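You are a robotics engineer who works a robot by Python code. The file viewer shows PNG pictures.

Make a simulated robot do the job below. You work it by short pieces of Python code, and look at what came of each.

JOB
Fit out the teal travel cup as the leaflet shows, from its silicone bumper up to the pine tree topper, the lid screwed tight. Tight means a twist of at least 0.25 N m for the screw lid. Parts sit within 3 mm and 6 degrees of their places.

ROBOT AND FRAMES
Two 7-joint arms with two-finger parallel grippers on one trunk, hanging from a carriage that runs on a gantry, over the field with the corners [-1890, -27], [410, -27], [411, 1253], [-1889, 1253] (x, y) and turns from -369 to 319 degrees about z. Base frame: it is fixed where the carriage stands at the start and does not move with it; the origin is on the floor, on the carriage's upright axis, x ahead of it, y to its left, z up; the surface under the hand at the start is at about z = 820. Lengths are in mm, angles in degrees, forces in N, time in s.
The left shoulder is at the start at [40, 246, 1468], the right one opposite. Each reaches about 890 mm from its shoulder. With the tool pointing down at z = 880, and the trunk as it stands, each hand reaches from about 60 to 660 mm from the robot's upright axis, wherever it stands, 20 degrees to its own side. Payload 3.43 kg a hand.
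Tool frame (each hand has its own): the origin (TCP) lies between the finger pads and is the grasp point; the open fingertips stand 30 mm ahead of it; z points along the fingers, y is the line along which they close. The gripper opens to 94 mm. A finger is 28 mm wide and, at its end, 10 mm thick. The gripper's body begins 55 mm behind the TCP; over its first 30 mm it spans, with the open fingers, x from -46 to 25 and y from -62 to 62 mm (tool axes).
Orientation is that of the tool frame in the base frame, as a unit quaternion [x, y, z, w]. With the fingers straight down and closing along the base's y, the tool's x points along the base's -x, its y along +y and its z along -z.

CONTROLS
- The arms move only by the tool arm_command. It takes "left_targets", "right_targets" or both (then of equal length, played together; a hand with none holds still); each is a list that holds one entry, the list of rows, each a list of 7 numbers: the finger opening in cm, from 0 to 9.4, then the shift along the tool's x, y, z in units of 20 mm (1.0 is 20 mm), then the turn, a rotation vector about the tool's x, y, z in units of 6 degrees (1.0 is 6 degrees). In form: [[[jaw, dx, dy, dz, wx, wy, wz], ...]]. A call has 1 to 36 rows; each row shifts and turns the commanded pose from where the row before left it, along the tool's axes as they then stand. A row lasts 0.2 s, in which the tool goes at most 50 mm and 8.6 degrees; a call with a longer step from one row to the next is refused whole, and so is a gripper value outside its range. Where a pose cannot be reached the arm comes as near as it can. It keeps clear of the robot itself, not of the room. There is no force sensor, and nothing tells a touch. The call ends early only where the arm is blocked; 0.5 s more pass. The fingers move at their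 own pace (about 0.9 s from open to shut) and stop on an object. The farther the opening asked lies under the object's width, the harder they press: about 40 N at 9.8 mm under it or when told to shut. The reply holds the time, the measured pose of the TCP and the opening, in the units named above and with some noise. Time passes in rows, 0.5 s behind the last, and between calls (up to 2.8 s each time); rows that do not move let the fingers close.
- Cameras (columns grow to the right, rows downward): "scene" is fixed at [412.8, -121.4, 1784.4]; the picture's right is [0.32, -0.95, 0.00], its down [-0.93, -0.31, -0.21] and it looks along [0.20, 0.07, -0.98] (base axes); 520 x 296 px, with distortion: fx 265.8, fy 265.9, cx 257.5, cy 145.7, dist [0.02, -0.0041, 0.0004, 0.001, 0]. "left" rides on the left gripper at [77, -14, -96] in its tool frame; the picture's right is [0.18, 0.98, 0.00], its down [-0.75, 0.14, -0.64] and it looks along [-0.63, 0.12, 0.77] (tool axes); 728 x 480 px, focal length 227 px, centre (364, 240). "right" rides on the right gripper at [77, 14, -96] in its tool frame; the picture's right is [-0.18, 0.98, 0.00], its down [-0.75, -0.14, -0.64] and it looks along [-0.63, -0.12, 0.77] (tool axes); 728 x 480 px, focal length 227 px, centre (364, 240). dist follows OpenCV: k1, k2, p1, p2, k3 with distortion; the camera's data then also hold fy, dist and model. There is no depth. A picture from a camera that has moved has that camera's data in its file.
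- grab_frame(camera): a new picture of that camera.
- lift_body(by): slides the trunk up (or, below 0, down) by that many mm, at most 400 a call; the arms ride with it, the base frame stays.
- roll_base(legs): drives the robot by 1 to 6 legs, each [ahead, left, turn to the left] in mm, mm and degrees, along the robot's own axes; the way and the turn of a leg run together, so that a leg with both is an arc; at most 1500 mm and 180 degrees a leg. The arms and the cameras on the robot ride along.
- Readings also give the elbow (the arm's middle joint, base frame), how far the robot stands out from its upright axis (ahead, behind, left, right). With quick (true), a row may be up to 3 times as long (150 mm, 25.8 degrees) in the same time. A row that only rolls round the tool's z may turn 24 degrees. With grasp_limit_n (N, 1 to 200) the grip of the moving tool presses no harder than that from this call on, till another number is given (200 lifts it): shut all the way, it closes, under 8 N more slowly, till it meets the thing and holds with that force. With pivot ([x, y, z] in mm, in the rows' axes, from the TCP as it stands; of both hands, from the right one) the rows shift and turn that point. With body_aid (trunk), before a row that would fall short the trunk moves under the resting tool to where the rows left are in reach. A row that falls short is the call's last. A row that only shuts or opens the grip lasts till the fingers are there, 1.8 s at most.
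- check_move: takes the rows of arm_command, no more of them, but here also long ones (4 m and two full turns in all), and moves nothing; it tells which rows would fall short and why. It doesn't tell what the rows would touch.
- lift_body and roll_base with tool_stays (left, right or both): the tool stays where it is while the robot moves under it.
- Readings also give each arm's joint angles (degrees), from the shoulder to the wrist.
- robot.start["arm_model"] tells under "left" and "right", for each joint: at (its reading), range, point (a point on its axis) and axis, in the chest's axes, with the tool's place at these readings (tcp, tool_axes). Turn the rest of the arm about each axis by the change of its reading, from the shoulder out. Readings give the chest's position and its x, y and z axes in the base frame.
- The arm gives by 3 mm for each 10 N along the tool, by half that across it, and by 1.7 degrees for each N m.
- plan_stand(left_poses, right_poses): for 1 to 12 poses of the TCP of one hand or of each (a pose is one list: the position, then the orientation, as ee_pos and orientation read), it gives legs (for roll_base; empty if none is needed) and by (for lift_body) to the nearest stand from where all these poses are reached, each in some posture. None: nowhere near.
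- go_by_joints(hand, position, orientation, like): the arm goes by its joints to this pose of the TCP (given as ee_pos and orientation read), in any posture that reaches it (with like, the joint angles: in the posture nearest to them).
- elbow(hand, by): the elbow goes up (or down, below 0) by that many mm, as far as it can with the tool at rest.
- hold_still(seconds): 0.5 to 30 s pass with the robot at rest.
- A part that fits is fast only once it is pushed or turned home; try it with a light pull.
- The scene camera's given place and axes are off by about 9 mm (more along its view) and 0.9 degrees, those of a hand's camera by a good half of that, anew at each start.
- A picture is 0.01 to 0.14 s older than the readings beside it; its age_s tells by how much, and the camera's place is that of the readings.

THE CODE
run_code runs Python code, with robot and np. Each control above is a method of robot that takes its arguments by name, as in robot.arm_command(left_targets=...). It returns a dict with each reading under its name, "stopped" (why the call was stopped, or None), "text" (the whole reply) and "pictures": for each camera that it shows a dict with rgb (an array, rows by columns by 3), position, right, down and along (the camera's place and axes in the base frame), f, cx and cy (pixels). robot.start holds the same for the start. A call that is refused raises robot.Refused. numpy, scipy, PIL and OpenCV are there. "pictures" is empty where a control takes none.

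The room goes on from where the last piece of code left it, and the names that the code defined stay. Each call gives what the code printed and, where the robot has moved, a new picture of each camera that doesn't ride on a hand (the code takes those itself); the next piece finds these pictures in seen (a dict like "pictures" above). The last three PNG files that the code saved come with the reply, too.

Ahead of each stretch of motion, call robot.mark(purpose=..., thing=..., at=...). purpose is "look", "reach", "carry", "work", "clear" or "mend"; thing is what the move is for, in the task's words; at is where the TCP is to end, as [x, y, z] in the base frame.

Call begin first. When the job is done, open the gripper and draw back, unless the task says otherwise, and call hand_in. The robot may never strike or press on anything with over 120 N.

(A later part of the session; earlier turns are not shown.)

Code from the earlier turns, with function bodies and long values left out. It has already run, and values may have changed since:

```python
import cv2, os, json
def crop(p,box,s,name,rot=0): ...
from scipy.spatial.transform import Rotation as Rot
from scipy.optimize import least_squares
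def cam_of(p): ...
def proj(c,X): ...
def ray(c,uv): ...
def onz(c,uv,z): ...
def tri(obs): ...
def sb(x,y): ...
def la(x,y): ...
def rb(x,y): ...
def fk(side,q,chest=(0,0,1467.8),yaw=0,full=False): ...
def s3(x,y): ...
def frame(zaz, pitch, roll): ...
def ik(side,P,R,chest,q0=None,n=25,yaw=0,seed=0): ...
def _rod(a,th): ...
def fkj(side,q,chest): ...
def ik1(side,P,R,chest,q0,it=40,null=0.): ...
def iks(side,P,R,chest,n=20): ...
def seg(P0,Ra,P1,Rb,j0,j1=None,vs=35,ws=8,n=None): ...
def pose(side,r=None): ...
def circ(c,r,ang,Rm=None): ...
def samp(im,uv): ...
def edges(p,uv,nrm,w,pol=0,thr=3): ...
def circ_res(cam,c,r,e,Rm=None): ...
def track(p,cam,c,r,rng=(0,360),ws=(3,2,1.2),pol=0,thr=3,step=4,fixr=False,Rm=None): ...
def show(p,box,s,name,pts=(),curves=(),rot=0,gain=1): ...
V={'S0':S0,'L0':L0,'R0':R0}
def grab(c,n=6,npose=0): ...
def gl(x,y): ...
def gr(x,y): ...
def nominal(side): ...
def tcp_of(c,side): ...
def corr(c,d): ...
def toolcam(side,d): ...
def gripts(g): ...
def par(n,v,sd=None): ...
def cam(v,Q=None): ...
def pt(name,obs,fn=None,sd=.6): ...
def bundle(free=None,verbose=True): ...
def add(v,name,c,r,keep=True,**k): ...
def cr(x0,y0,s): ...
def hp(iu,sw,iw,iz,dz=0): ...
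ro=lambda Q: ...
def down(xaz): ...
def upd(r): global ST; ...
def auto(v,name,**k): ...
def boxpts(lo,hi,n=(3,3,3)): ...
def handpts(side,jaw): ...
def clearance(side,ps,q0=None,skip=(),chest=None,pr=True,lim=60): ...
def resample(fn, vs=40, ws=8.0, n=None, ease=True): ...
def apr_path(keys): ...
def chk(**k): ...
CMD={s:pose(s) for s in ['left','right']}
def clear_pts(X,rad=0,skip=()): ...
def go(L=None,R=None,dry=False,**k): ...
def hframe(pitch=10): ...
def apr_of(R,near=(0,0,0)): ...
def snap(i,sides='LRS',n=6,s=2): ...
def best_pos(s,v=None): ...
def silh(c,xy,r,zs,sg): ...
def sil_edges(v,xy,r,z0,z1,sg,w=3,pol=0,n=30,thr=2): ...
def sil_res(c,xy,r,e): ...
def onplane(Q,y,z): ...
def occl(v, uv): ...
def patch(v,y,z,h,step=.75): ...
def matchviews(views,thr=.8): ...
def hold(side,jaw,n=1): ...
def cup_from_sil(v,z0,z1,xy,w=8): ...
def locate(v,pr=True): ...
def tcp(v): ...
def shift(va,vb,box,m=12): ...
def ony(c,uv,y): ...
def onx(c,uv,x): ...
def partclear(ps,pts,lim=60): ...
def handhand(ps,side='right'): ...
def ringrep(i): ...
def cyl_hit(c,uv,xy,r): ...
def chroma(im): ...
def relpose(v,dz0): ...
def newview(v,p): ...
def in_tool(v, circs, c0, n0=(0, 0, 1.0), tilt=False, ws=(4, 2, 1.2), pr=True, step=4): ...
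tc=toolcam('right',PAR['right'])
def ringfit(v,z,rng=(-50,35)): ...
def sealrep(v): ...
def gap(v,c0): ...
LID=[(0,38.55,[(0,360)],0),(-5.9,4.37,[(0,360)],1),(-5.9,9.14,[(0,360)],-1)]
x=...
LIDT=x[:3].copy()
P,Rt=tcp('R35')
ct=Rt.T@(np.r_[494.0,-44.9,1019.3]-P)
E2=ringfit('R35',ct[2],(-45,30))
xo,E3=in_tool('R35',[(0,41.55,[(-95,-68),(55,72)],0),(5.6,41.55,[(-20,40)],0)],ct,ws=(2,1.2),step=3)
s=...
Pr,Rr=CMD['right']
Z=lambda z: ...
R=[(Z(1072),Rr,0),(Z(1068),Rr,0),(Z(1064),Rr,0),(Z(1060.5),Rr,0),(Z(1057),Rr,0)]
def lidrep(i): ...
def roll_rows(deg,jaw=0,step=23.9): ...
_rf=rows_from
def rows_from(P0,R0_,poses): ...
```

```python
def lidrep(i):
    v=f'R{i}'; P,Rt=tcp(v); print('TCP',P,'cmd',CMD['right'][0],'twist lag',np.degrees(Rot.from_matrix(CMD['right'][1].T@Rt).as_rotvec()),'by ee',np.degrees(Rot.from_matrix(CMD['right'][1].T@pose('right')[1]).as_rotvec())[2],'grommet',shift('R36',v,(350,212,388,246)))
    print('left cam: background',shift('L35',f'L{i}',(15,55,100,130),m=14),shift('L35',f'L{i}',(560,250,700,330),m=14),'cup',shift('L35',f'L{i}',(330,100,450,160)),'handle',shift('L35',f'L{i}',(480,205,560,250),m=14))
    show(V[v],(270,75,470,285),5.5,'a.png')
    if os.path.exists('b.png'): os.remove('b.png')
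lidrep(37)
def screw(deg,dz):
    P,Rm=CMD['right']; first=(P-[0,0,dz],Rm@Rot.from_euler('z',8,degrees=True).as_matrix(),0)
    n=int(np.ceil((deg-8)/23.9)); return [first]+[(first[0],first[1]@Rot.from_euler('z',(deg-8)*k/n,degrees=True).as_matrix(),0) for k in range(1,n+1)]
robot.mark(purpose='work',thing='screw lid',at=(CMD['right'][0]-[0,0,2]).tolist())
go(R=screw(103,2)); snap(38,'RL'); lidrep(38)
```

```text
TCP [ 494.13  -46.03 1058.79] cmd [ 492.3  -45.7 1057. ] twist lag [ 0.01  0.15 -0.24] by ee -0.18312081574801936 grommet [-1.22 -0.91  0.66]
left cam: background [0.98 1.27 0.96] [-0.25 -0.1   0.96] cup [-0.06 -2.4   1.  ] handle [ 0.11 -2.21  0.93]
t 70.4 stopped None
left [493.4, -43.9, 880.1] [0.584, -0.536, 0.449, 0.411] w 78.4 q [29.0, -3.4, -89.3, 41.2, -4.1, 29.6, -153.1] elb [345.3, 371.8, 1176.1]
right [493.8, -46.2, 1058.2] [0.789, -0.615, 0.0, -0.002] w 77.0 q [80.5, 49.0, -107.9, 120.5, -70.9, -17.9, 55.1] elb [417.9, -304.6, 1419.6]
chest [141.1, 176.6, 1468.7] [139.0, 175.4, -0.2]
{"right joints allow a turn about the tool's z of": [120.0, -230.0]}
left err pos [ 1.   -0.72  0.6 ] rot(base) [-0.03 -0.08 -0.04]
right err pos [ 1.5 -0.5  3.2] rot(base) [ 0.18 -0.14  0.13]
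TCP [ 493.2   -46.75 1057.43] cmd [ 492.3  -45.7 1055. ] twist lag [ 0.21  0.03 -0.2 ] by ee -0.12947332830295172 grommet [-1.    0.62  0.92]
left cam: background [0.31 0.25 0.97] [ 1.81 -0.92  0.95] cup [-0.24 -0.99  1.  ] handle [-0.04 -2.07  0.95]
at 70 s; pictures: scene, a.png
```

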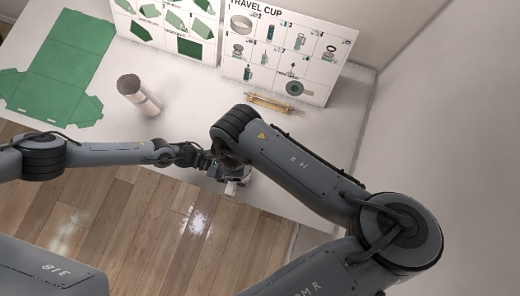

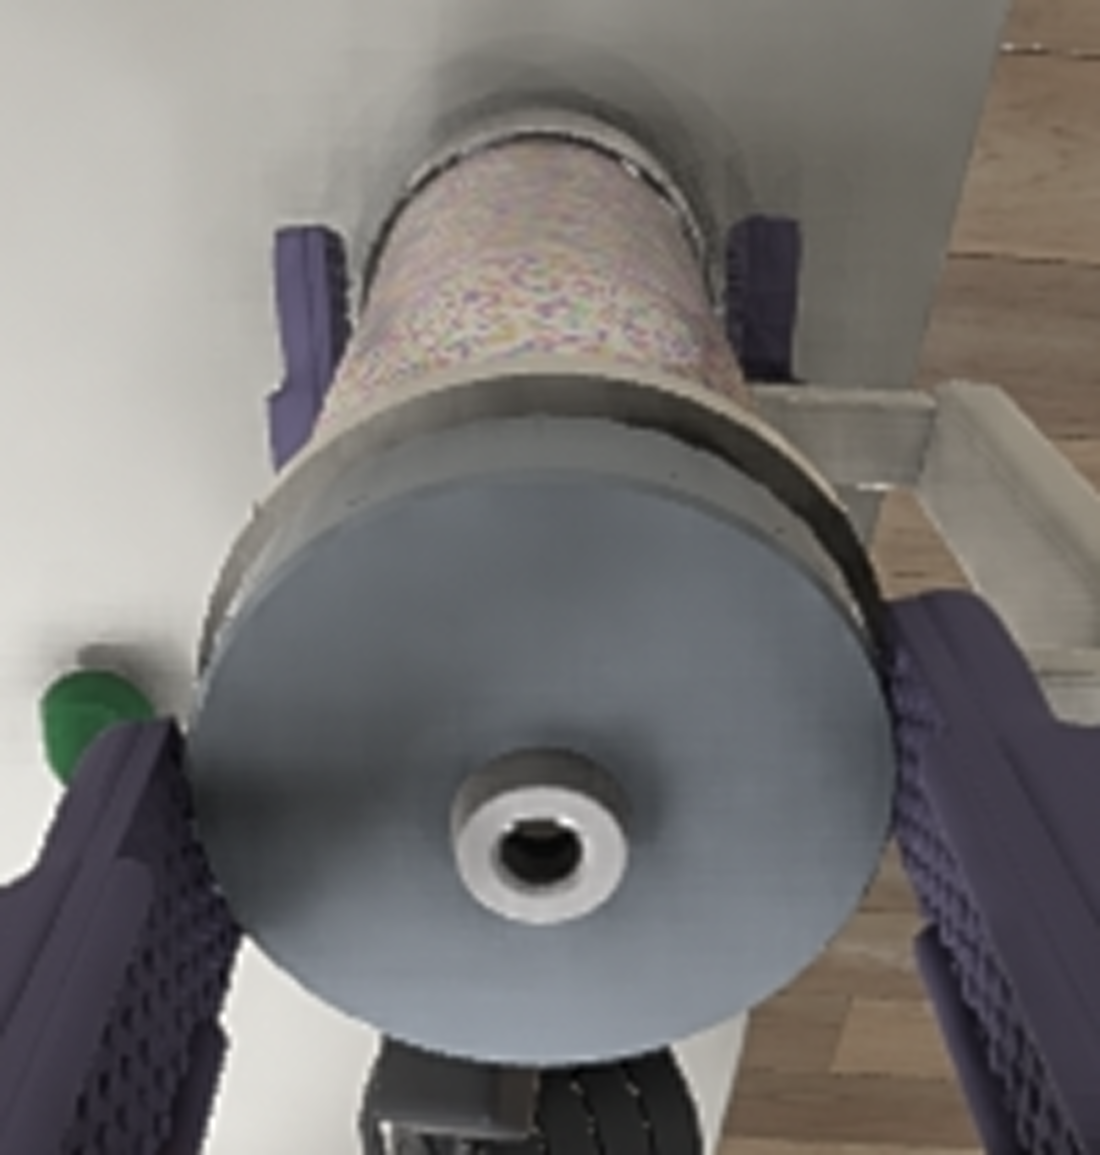

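```python
robot.mark(purpose='work',thing='screw lid',at=(CMD['right'][0]-[0,0,.7]).tolist())
go(R=screw(112,.7)); snap(39,'RL'); lidrep(39)
```

```text
t 72.0 stopped None
left [493.2, -42.0, 879.1] [0.585, -0.536, 0.448, 0.412] w 78.4 q [29.1, -3.0, -89.1, 42.2, -4.3, 29.2, -152.9] elb [344.8, 374.5, 1173.8]
right [493.2, -44.9, 1056.3] [0.069, 0.998, -0.002, -0.001] w 77.0 q [74.9, 49.4, -100.5, 120.1, -75.7, -19.4, 166.9] elb [411.9, -304.8, 1396.6]
chest [140.8, 176.4, 1465.3] [139.0, 175.4, -0.2]
{"right joints allow a turn about the tool's z of": [0.0, -340.0]}
left err pos [ 0.8   1.18 -0.4 ] rot(base) [ 0.01  0.1  -0.07]
right err pos [0.9 0.8 2. ] rot(base) [-0.22  0.13  0.09]
TCP [ 493.15  -45.24 1056.06] cmd [ 492.3  -45.7 1054.3] twist lag [ 0.27  0.05 -0.18] by ee -0.08992457959706546 grommet [-0.11  0.54  0.95]
left cam: background [-0.45 -0.96  0.97] [-1.02 -0.    0.99] cup [-0.3 -0.9  1. ] handle [-0.05 -2.05  0.94]
at 72 s; pictures: scene, a.png
```

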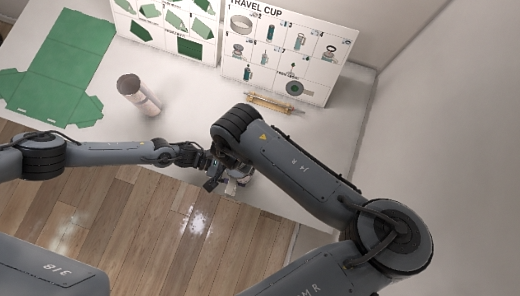

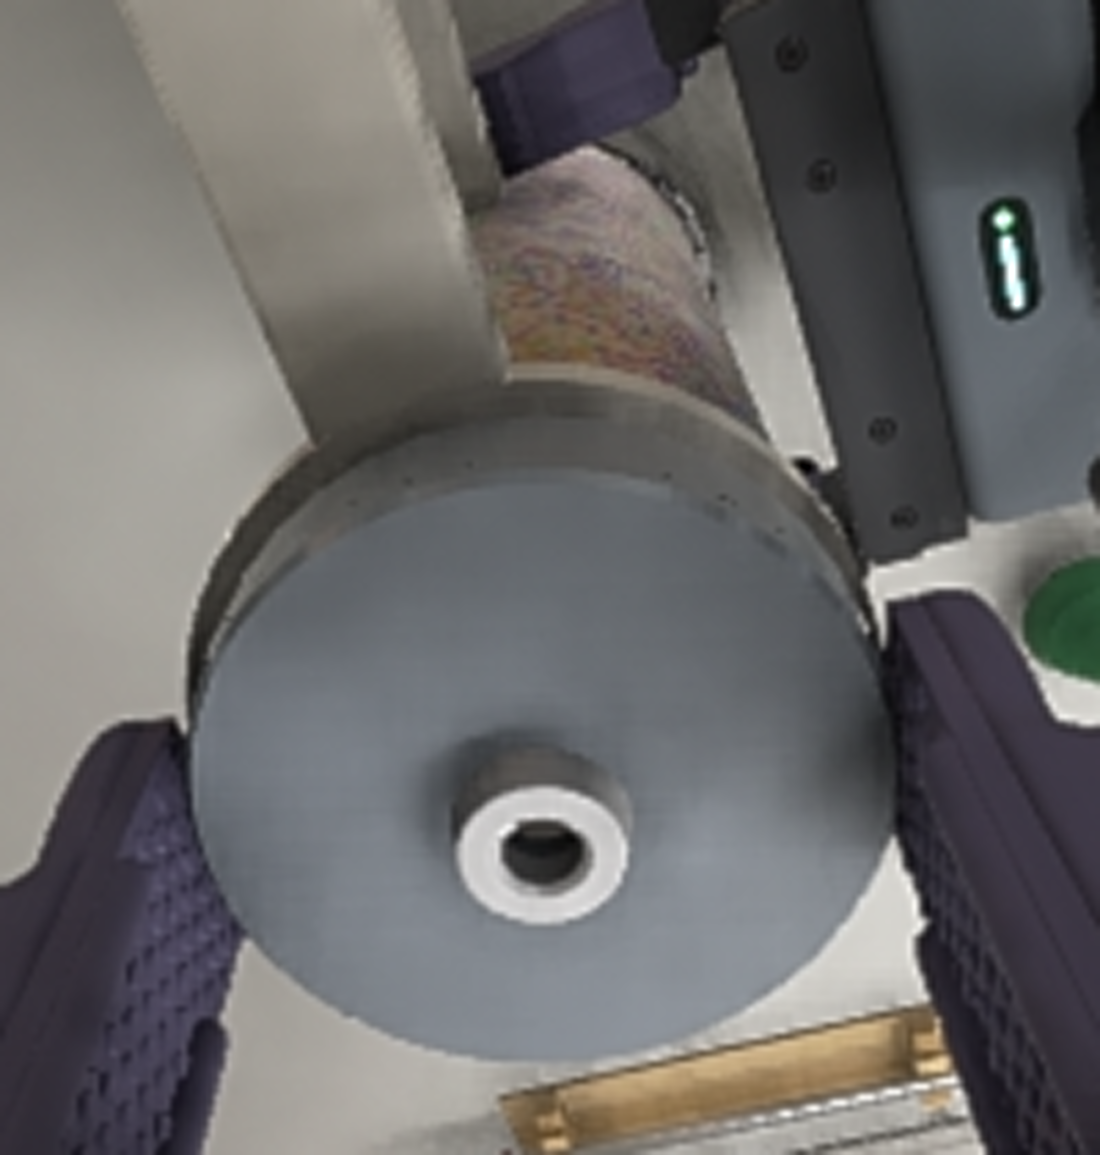

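```python
Pr,Rr=CMD['right']; P1=np.r_[Pr[:2]+[.3,.2],1056.0]
R=[(P1,Rr,88),(P1,Rr,88)]; n=11
R+=[(P1,Rr@Rot.from_euler('z',-260*k/n,degrees=True).as_matrix(),88) for k in range(1,n+1)]
R+=[(P1,R[-1][1],0)]*3
robot.mark(purpose='work',thing='screw lid: new grip for the next turn',at=P1.tolist())
go(R=R,grasp_limit_n=14); snap(40,'RL'); lidrep(40)
```

```text
t 76.6 stopped None
left [492.7, -41.9, 879.2] [0.585, -0.536, 0.449, 0.411] w 78.4 q [29.1, -3.5, -89.7, 41.1, -3.6, 29.8, -152.5] elb [343.5, 372.7, 1174.7]
right [493.7, -45.9, 1055.8] [0.809, 0.588, 0.001, 0.001] w 77.6 q [92.2, 44.5, -123.7, 121.2, -61.0, -14.6, -89.9] elb [441.8, -288.6, 1462.9]
chest [139.2, 177.2, 1468.0] [139.0, 175.4, -0.2]
{"right joints allow a turn about the tool's z of": [260.0, -90.0]}
left err pos [ 0.3   1.28 -0.3 ] rot(base) [ 0.01 -0.03  0.03]
right err pos [ 1.1 -0.4 -0.2] rot(base) [-0.03 -0.16  0.02]
TCP [ 493.    -46.06 1055.15] cmd [ 492.6  -45.5 1056. ] twist lag [-0.13  0.04 -0.35] by ee -0.021050790367959545 grommet [-0.71 -1.3   0.7 ]
left cam: background [0.74 0.12 0.98] [0.15 0.01 0.99] cup [-0.25 -0.67  1.  ] handle [-0.42 -1.9   0.94]
at 77 s; pictures: scene, a.png
```

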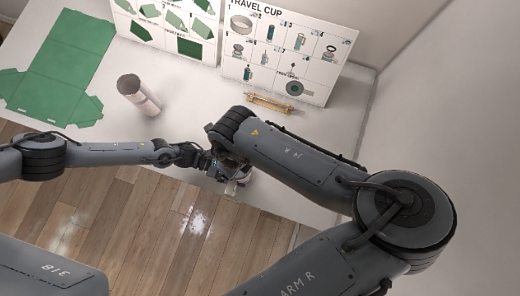

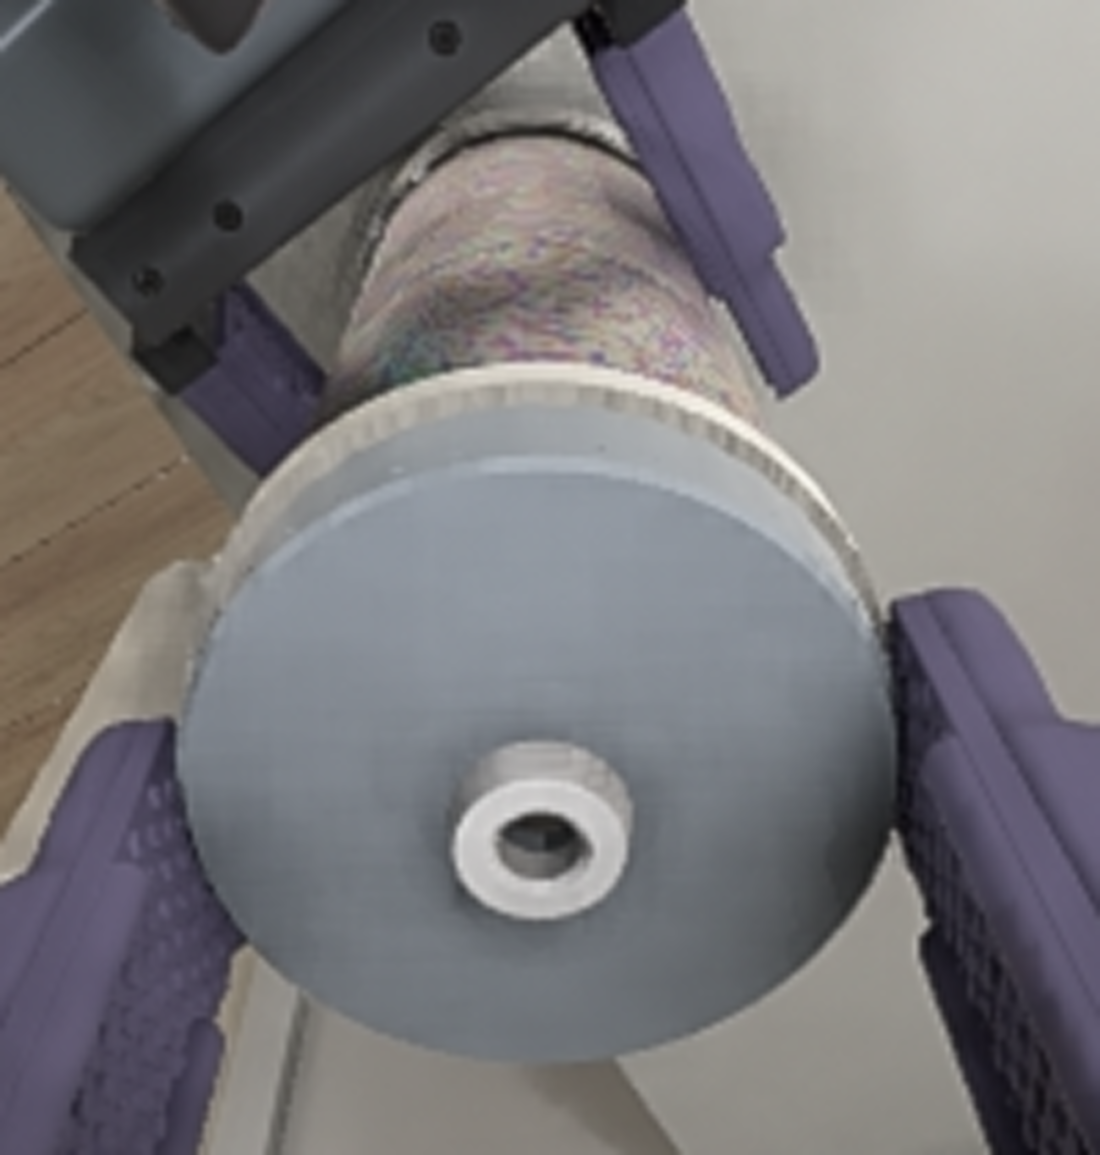

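```python
robot.mark(purpose='work',thing='screw lid',at=[492.6,-45.5,1054])
go(R=screw(103,2.0))
snap(41,'RL'); lidrep(41)
```

```text
t 78.1 stopped None
left [492.8, -42.1, 879.1] [0.585, -0.537, 0.448, 0.411] w 78.4 q [29.2, -3.5, -89.7, 41.2, -3.6, 29.7, -152.4] elb [343.5, 372.7, 1174.7]
right [492.4, -44.7, 1053.7] [0.963, -0.268, -0.001, 0.001] w 77.6 q [84.8, 47.2, -114.0, 120.3, -67.3, -16.6, 11.4] elb [429.2, -299.4, 1434.7]
chest [139.2, 177.2, 1467.6] [139.0, 175.4, -0.2]
{"right joints allow a turn about the tool's z of": [160.0, -190.0]}
left err pos [ 0.4   1.08 -0.4 ] rot(base) [ 0.13 -0.01 -0.09]
right err pos [-0.2  0.8 -0.3] rot(base) [-0.08  0.14 -0.1 ]
TCP [ 492.43  -44.92 1053.63] cmd [ 492.6  -45.5 1054. ] twist lag [-0.15 -0.04  0.02] by ee 0.10344972524592136 grommet [-1.63 -0.57  0.69]
left cam: background [-0.86 -0.16  0.98] [-0.92 -0.02  0.98] cup [-0.1 -1.3  1. ] handle [-0.32 -1.93  0.94]
at 78 s; pictures: scene, a.png
```

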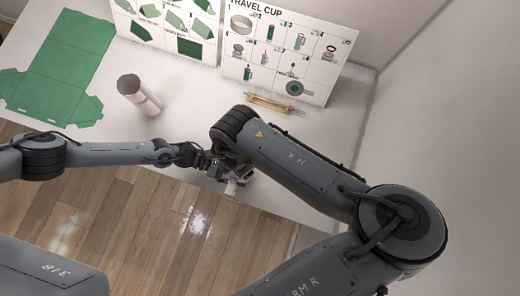

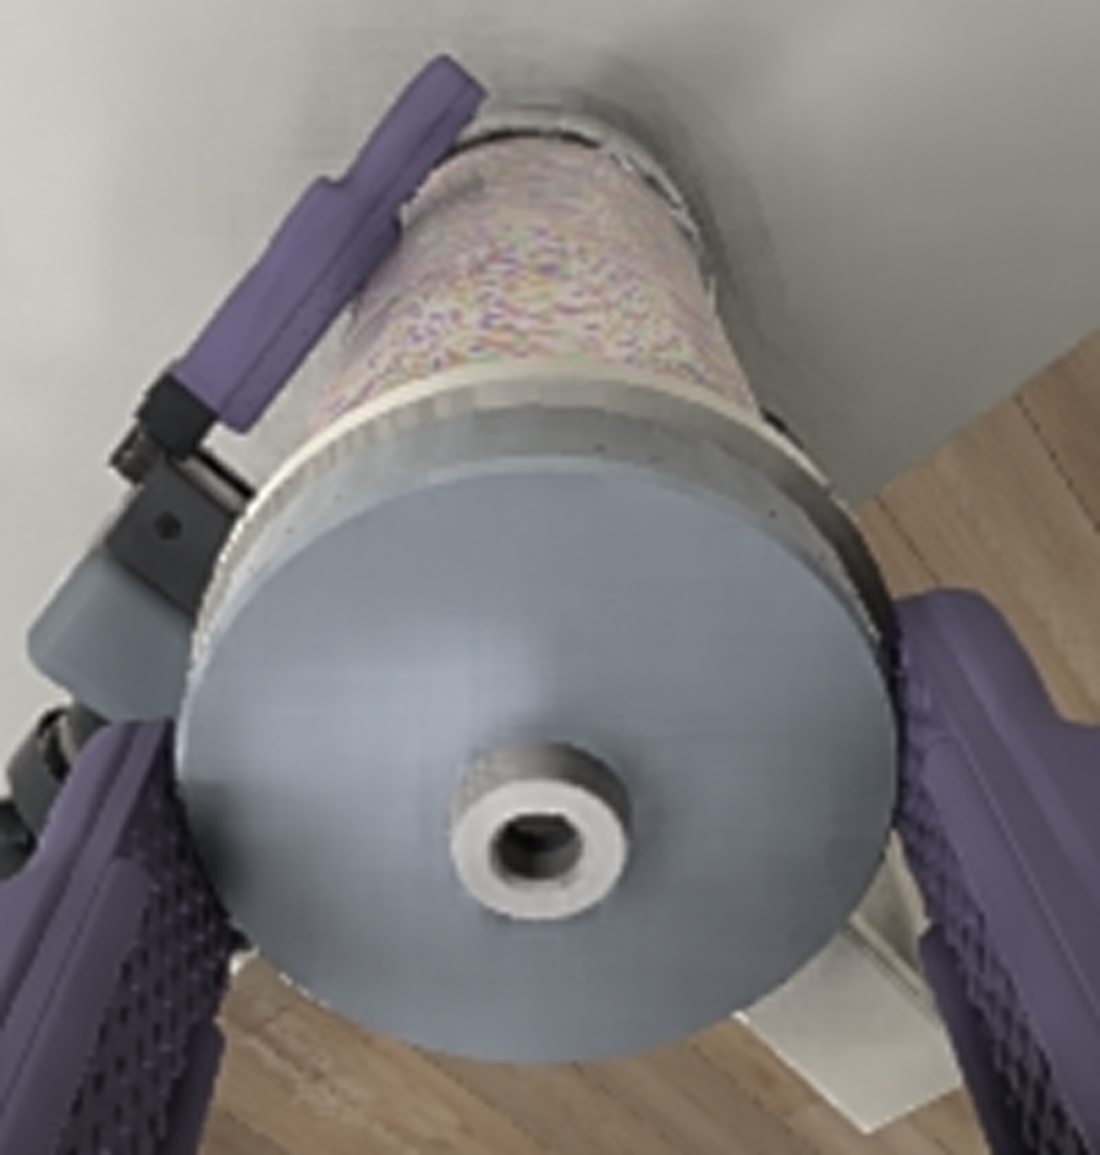

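```python
print(LID)
print([k for k in V if k[1:].isdigit() and int(k[1:])>=35])
show(V['R40'],(270,75,470,285),4,'a.png'); show(V['R41'],(270,75,470,285),4,'b.png'); show(V['L41'],(200,0,620,300),3,'c.png')
```

```text
[(0, 38.55, [(0, 360)], 0), (-5.9, 4.37, [(0, 360)], 1), (-5.9, 9.14, [(0, 360)], -1)]
['R35', 'L35', 'R36', 'L36', 'R37', 'L37', 'R38', 'L38', 'R39', 'L39', 'R40', 'L40', 'R41', 'L41']
at 78 s; pictures: a.png, b.png, c.png
```

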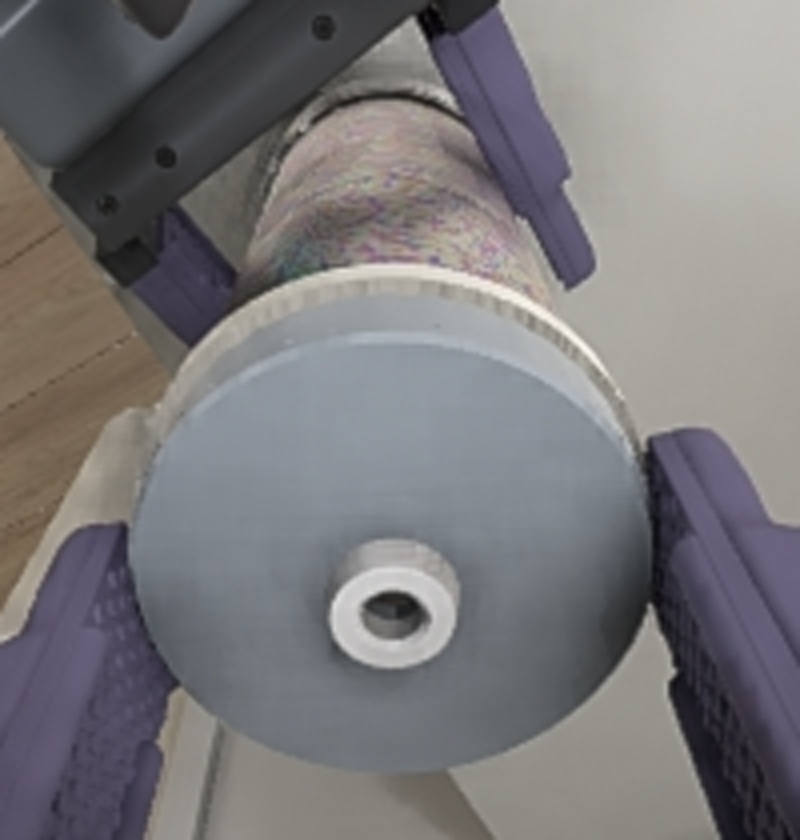

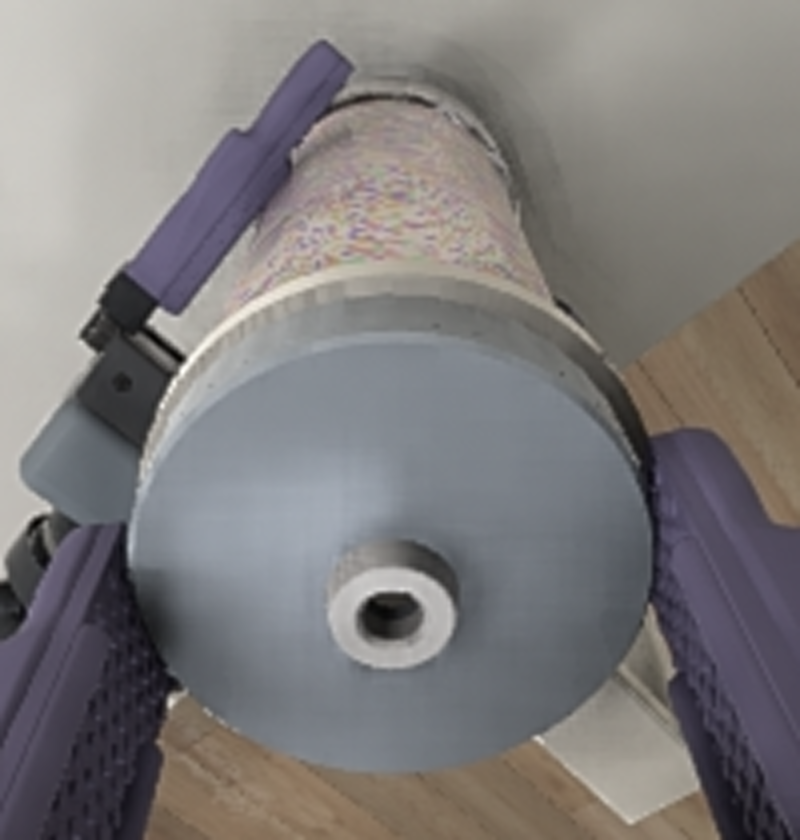

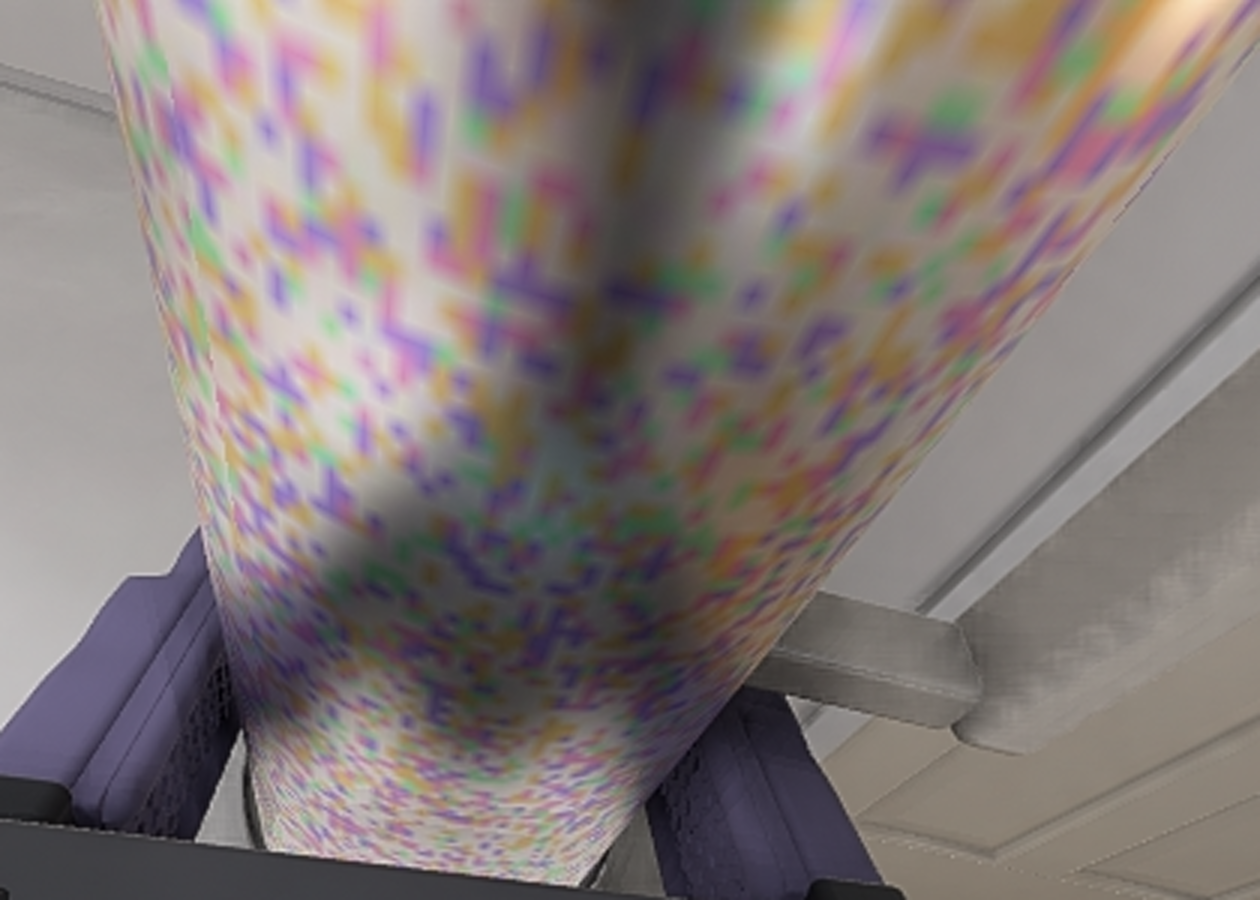

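```python
robot.mark(purpose='work',thing='screw lid',at=[492.6,-45.5,1053.2])
go(R=screw(79,0.8))
snap(42,'RL'); lidrep(42)
show(V['R41'],(270,75,470,285),4,'b.png'); show(V['R42'],(270,75,470,285),4,'a.png')
```

```text
t 79.2 stopped None
left [492.7, -42.2, 879.2] [0.584, -0.537, 0.449, 0.411] w 78.4 q [29.2, -3.5, -89.8, 41.2, -3.6, 29.7, -152.5] elb [343.5, 372.7, 1174.7]
right [492.5, -45.1, 1053.7] [-0.573, 0.82, 0.001, 0.0] w 77.6 q [79.5, 48.7, -107.4, 119.8, -70.9, -18.2, 89.0] elb [420.8, -302.3, 1416.9]
chest [139.2, 177.2, 1467.6] [139.0, 175.4, -0.2]
{"right joints allow a turn about the tool's z of": [80.0, -270.0]}
left err pos [ 0.3   0.98 -0.3 ] rot(base) [ 0.02 -0.12 -0.1 ]
right err pos [-0.1  0.4  0.5] rot(base) [ 0.09  0.07 -0.11]
TCP [ 492.58  -44.96 1052.93] cmd [ 492.6  -45.5 1053.2] twist lag [-0.13 -0.06  0.13] by ee 0.10980244028212316 grommet [-1.03 -0.17  0.93]
left cam: background [-0.58  0.83  0.96] [-0.93 -0.06  0.96] cup [-0.06 -1.74  1.  ] handle [ 0.35 -1.87  0.94]
at 79 s; pictures: scene, b.png, a.png
```

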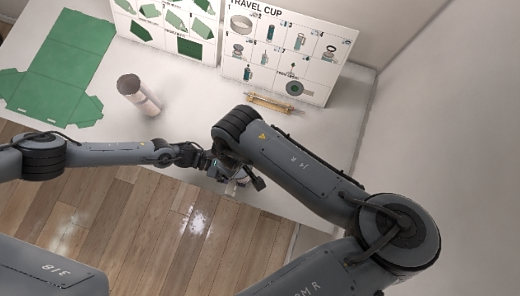

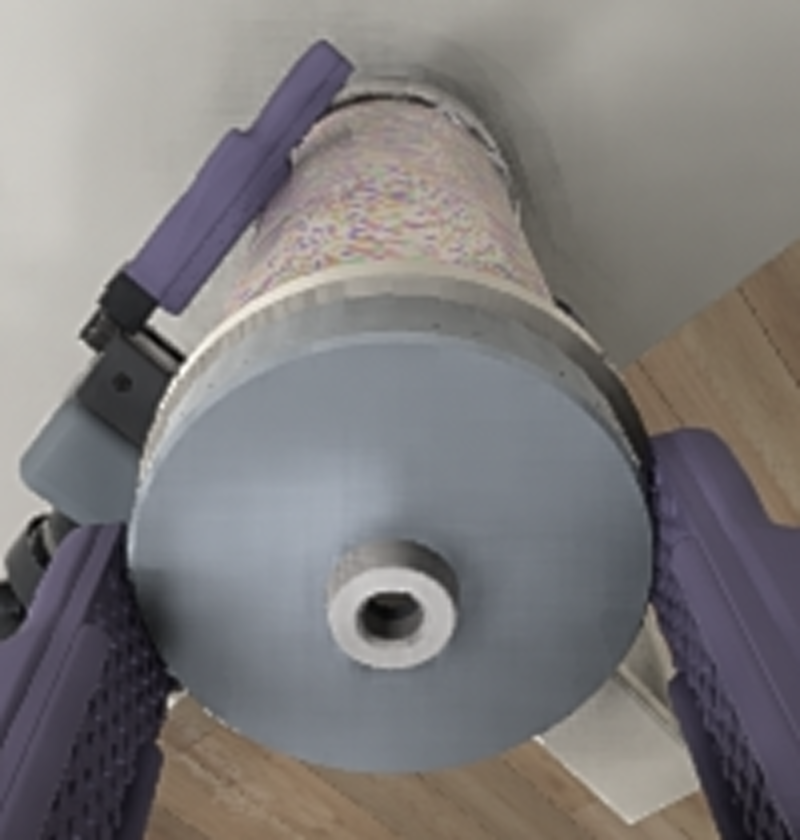

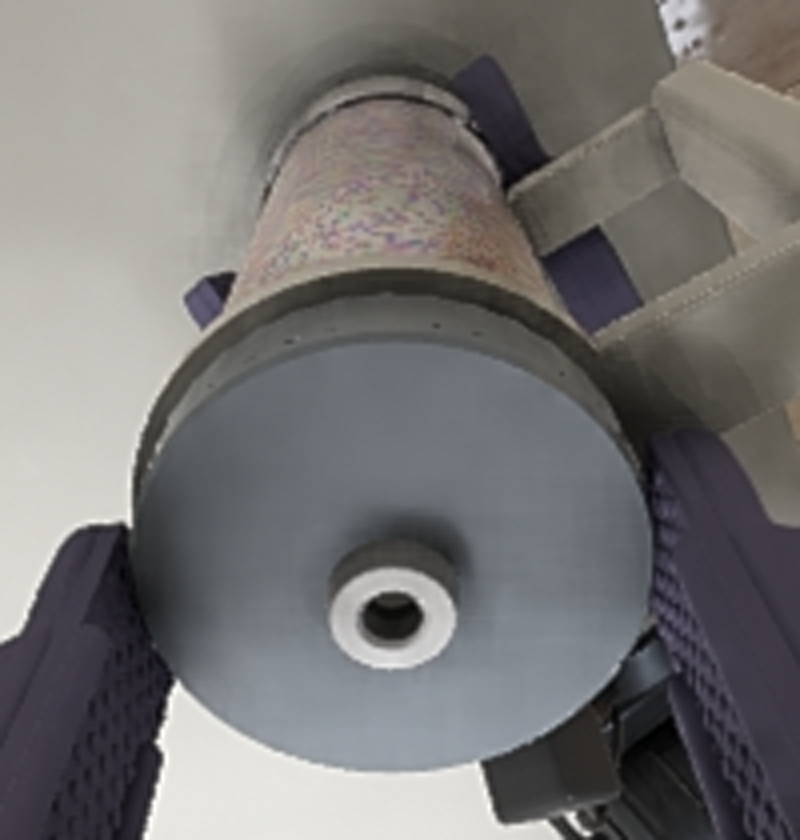

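```python
robot.mark(purpose='work',thing='screw lid',at=[492.6,-45.5,1052.5])
go(R=screw(55,0.7))
snap(43,'RL'); lidrep(43)
show(V['R42'],(270,75,470,285),4,'b.png'); show(V['R43'],(270,75,470,285),4,'a.png')
```

```text
t 80.6 stopped None
left [492.5, -42.5, 880.7] [0.581, -0.54, 0.445, 0.415] w 78.4 q [29.5, -3.8, -90.0, 40.4, -4.3, 30.6, -152.5] elb [346.8, 370.0, 1175.7]
right [491.7, -44.6, 1052.6] [-0.137, 0.991, 0.001, 0.0] w 77.3 q [77.6, 49.0, -105.2, 119.7, -72.1, -19.0, 142.9] elb [415.6, -306.0, 1408.7]
chest [139.1, 177.2, 1468.0] [139.0, 175.4, -0.2]
{"right joints allow a turn about the tool's z of": [30.0, -320.0]}
left err pos [0.1  0.68 1.2 ] rot(base) [ 0.01  0.09 -0.88]
right err pos [-0.9  0.9  0.1] rot(base) [0.11 0.01 0.74]
TCP [ 492.08  -45.04 1052.19] cmd [ 492.6  -45.5 1052.5] twist lag [ 0.    0.04 -0.71] by ee -0.7418407523084656 grommet [-0.51  0.84  0.93]
left cam: background [-8.35  0.19  0.95] [-3.88 -4.7   0.88] cup [ 0.42 -2.77  1.  ] handle [ 1.59 -1.14  0.92]
at 81 s; pictures: scene, b.png, a.png
```

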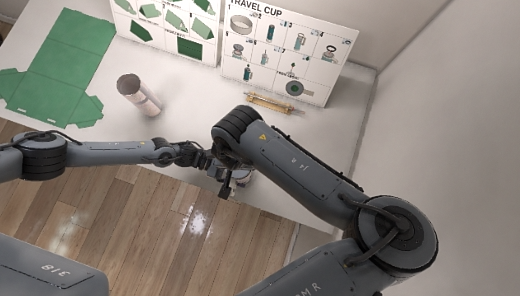

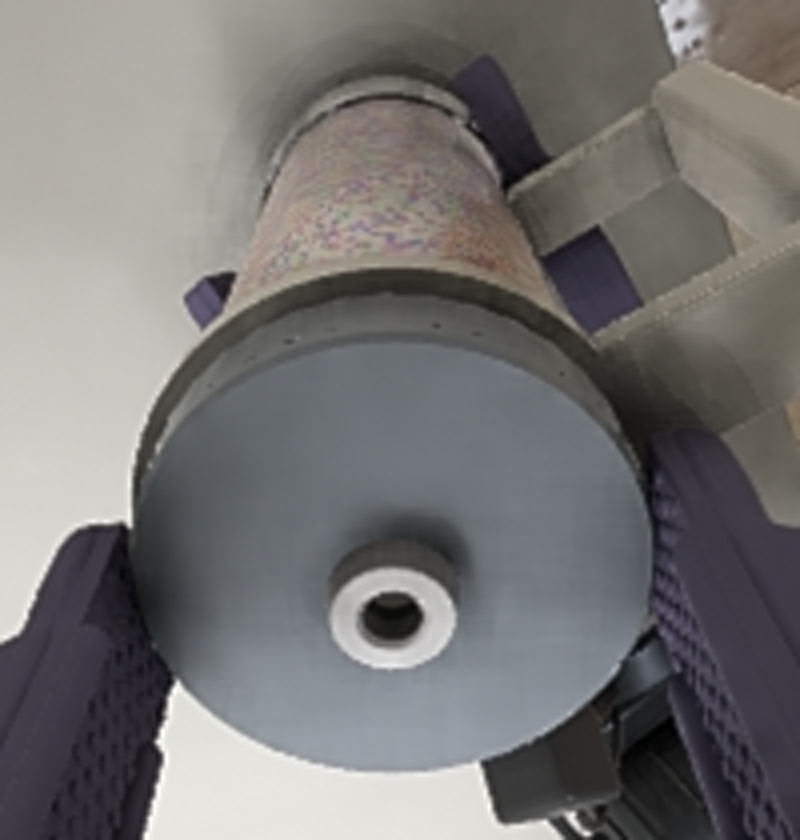

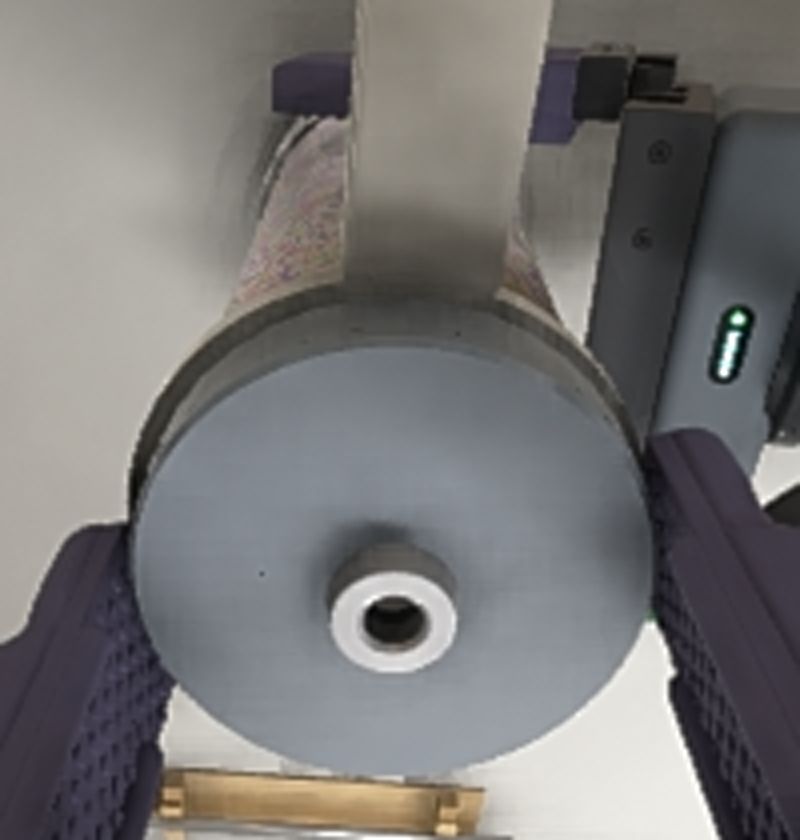

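```python
robot.mark(purpose='work',thing='screw lid',at=[492.6,-45.5,1052.5])
go(R=roll_rows(12,0,step=4),grasp_limit_n=22)
snap(44,'RL'); lidrep(44)
show(V['R43'],(300,130,440,220),7,'b.png',gain=1.5); show(V['R44'],(300,130,440,220),7,'a.png',gain=1.5)
```

```text
t 81.6 stopped None
left [492.7, -42.3, 880.7] [0.578, -0.543, 0.443, 0.418] w 78.4 q [29.9, -4.0, -90.3, 39.9, -4.7, 31.2, -152.4] elb [344.5, 368.6, 1176.3]
right [491.2, -44.4, 1052.1] [-0.039, 0.999, 0.0, -0.001] w 76.9 q [76.5, 49.2, -104.0, 119.6, -72.8, -19.3, 154.0] elb [414.6, -305.1, 1406.3]
chest [139.1, 177.2, 1468.0] [139.0, 175.4, -0.2]
{"right joints allow a turn about the tool's z of": [20.0, -330.0]}
left err pos [0.3  0.88 1.2 ] rot(base) [-0.06  0.12 -1.52]
right err pos [-1.4  1.1 -0.4] rot(base) [-0.    0.11  1.47]
TCP [ 491.54  -44.87 1051.65] cmd [ 492.6  -45.5 1052.5] twist lag [-0.15  0.03 -1.47] by ee -1.471273301622961 grommet [0.05 2.23 0.95]
left cam: background [-14.     1.     0.92] [-7.53 -7.82  0.83] cup [ 0.21 -2.29  1.  ] handle [ 1.53 -1.02  0.91]
at 82 s; pictures: scene, b.png, a.png
```

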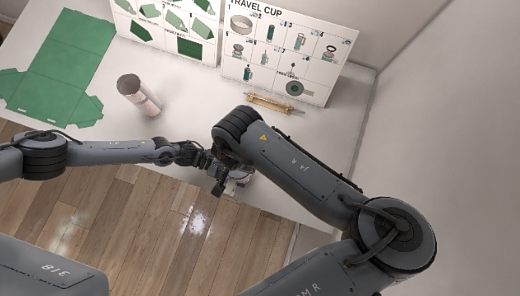

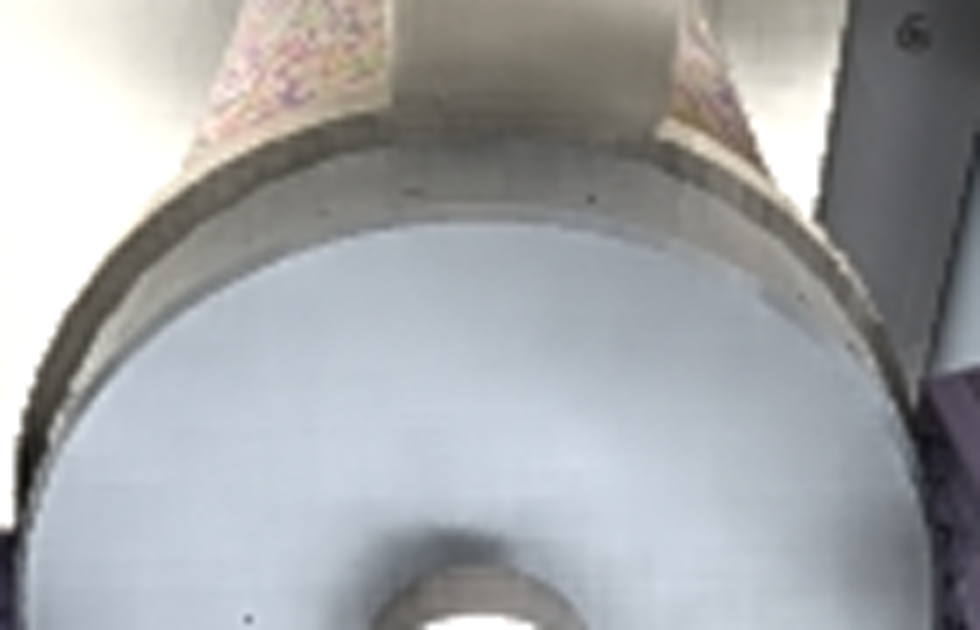

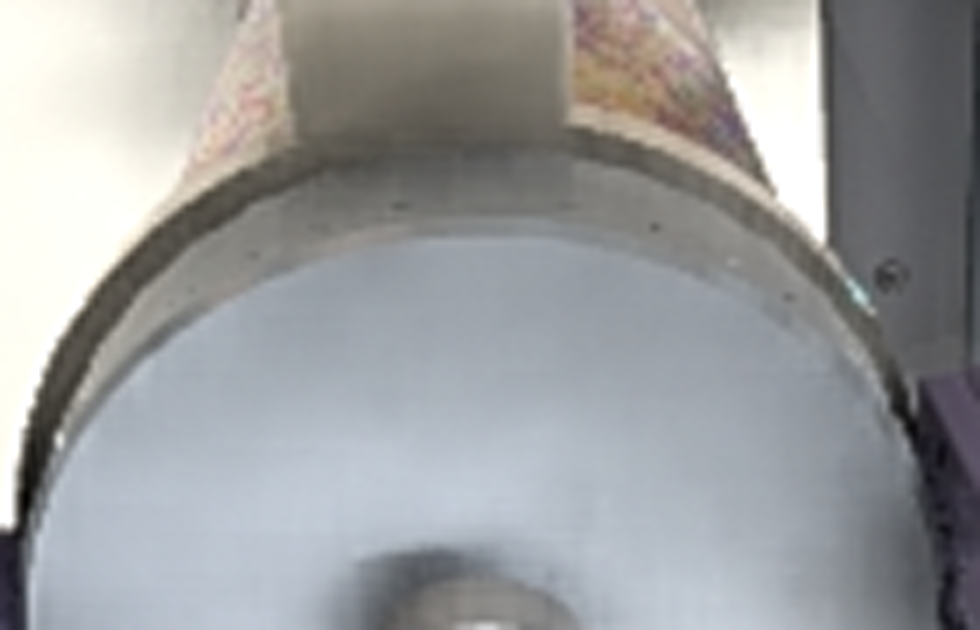

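```python
for v in V:
    if v[0]=='S': continue
    c=cam(v); out=[]
    for nm,p in [('tree',[612.6,74.3,842]),('collar',[780.8,-148,840]),('lf6',[890,6,931])]:
        u=proj(c,np.array([p],float))[0]; d=np.linalg.norm(np.array(p)-c['position'])
        if 10<u[0]<718 and 10<u[1]<470 and (np.array(p)-c['position'])@c['along']>0: out.append((nm,int(d),u.round().astype(int).tolist()))
    if out: print(v,c['position'].round(),out)
```

```text
Traceback (most recent call last):
  File "code86", line 5, in <module>
    u=proj(c,np.array([p],float))[0]; d=np.linalg.norm(np.array(p)-c['position'])
                                                                   ~^^^^^^^^^^^^
KeyError: 'position'
at 82 s; pictures: none, as the robot has not moved
```

```python
for v in V:
    if v[0]=='S': continue
    c=cam(v); out=[]
    for nm,p in [('tree',[612.6,74.3,842]),('collar',[780.8,-148,840]),('lf6',[890,6,931])]:
        u=proj(c,np.array([p],float))[0]; d=np.linalg.norm(np.array(p)-c['t'])
        if 10<u[0]<718 and 10<u[1]<470 and (np.array(p)-c['t'])@c['R'][:,2]>0: out.append((nm,int(d),u.round().astype(int).tolist()))
    if out and (int(v[1:])<16 or min(o[1] for o in out)<300): print(v,c['t'].round(),out)
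```

```text
L0 [ 539.  201. 1215.] [('tree', 400, [261, 90]), ('collar', 566, [137, 174]), ('lf6', 491, [220, 267])]
R0 [ 493. -261. 1132.] [('tree', 459, [676, 118]), ('collar', 425, [460, 250]), ('lf6', 519, [570, 325])]
L1 [ 680.  376. 1214.] [('lf6', 510, [58, 179])]
R1 [ 632.  -86. 1131.] [('collar', 332, [342, 195]), ('lf6', 339, [468, 282])]
L2 [ 560.  432. 1156.] [('tree', 478, [251, 221]), ('collar', 696, [328, 228]), ('lf6', 583, [378, 187])]
R2 [ 511. -137. 1088.] [('collar', 366, [343, 98])]
L3 [ 436.  316. 1107.] [('tree', 399, [323, 178]), ('collar', 636, [325, 98]), ('lf6', 576, [222, 41])]
R3 [ 436. -318.  970.] [('tree', 448, [110, 199]), ('collar', 405, [305, 122]), ('lf6', 558, [222, 49])]
L4 [486. 230. 973.] [('tree', 239, [314, 140]), ('collar', 497, [321, 40])]
R4 [ 437. -318.  969.] [('tree', 448, [110, 198]), ('collar', 405, [305, 121]), ('lf6', 558, [222, 48])]
L5 [486. 230. 973.] [('tree', 239, [314, 139]), ('collar', 497, [321, 39])]
L6 [ 495.   29. 1008.] [('collar', 375, [62, 123])]
R6 [ 436. -317.  969.] [('tree', 448, [109, 199]), ('collar', 405, [305, 121]), ('lf6', 558, [222, 49])]
L7 [497.  30. 977.] [('collar', 362, [32, 88])]
R7 [ 437. -317.  969.] [('tree', 447, [109, 199]), ('collar', 404, [305, 121]), ('lf6', 557, [222, 48])]
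L8 [497.  29. 976.] [('collar', 360, [29, 88])]
R8 [ 437. -317.  969.] [('tree', 447, [109, 199]), ('collar', 404, [305, 121]), ('lf6', 557, [222, 48])]
L9 [497.  29. 982.] [('collar', 363, [36, 92])]
R9 [ 436. -318.  969.] [('tree', 448, [109, 199]), ('collar', 405, [305, 121]), ('lf6', 558, [222, 49])]
L10 [497.  29. 977.] [('collar', 361, [30, 87])]
R10 [ 476. -311.  965.] [('tree', 427, [81, 218]), ('collar', 367, [299, 130]), ('lf6', 522, [210, 51])]
R11 [ 477. -311.  965.] [('tree', 426, [80, 218]), ('collar', 367, [299, 130]), ('lf6', 522, [210, 50])]
R12 [ 476. -312.  965.] [('tree', 427, [80, 218]), ('collar', 367, [299, 130]), ('lf6', 522, [210, 51])]
R13 [ 501. -310.  961.] [('tree', 417, [89, 212]), ('collar', 345, [312, 131]), ('lf6', 502, [227, 44])]
L14 [496.  30. 977.] [('collar', 362, [32, 86])]
R14 [ 340. -187.  915.] [('lf6', 583, [154, 80])]
L15 [497.  28. 977.] [('collar', 361, [29, 88])]
R23 [ 683. -154.  963.] [('tree', 267, [475, 325]), ('collar', 157, [169, 114]), ('lf6', 263, [100, 434])]
R24 [ 682. -155.  946.] [('tree', 261, [481, 344]), ('collar', 145, [145, 128])]
R25 [ 683. -154.  947.] [('tree', 261, [482, 342]), ('collar', 145, [145, 124])]
R26 [ 677. -155.  977.] [('tree', 273, [465, 315]), ('collar', 172, [180, 114]), ('lf6', 270, [113, 411])]
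R32 [773.  37. 962.] [('tree', 203, [323, 295])]
R33 [772.  37. 947.] [('tree', 194, [320, 310])]
R34 [772.  36. 946.] [('tree', 193, [319, 311])]
at 82 s; pictures: none, as the robot has not moved
```

```python
show(V['R23'],(40,0,340,480),3,'a.png',rot=0)
show(V['R33'],(280,270,360,350),12,'b.png')
show(V['L4'],(274,100,354,180),12,'c.png')
```

```text
at 82 s; pictures: a.png, b.png, c.png
```

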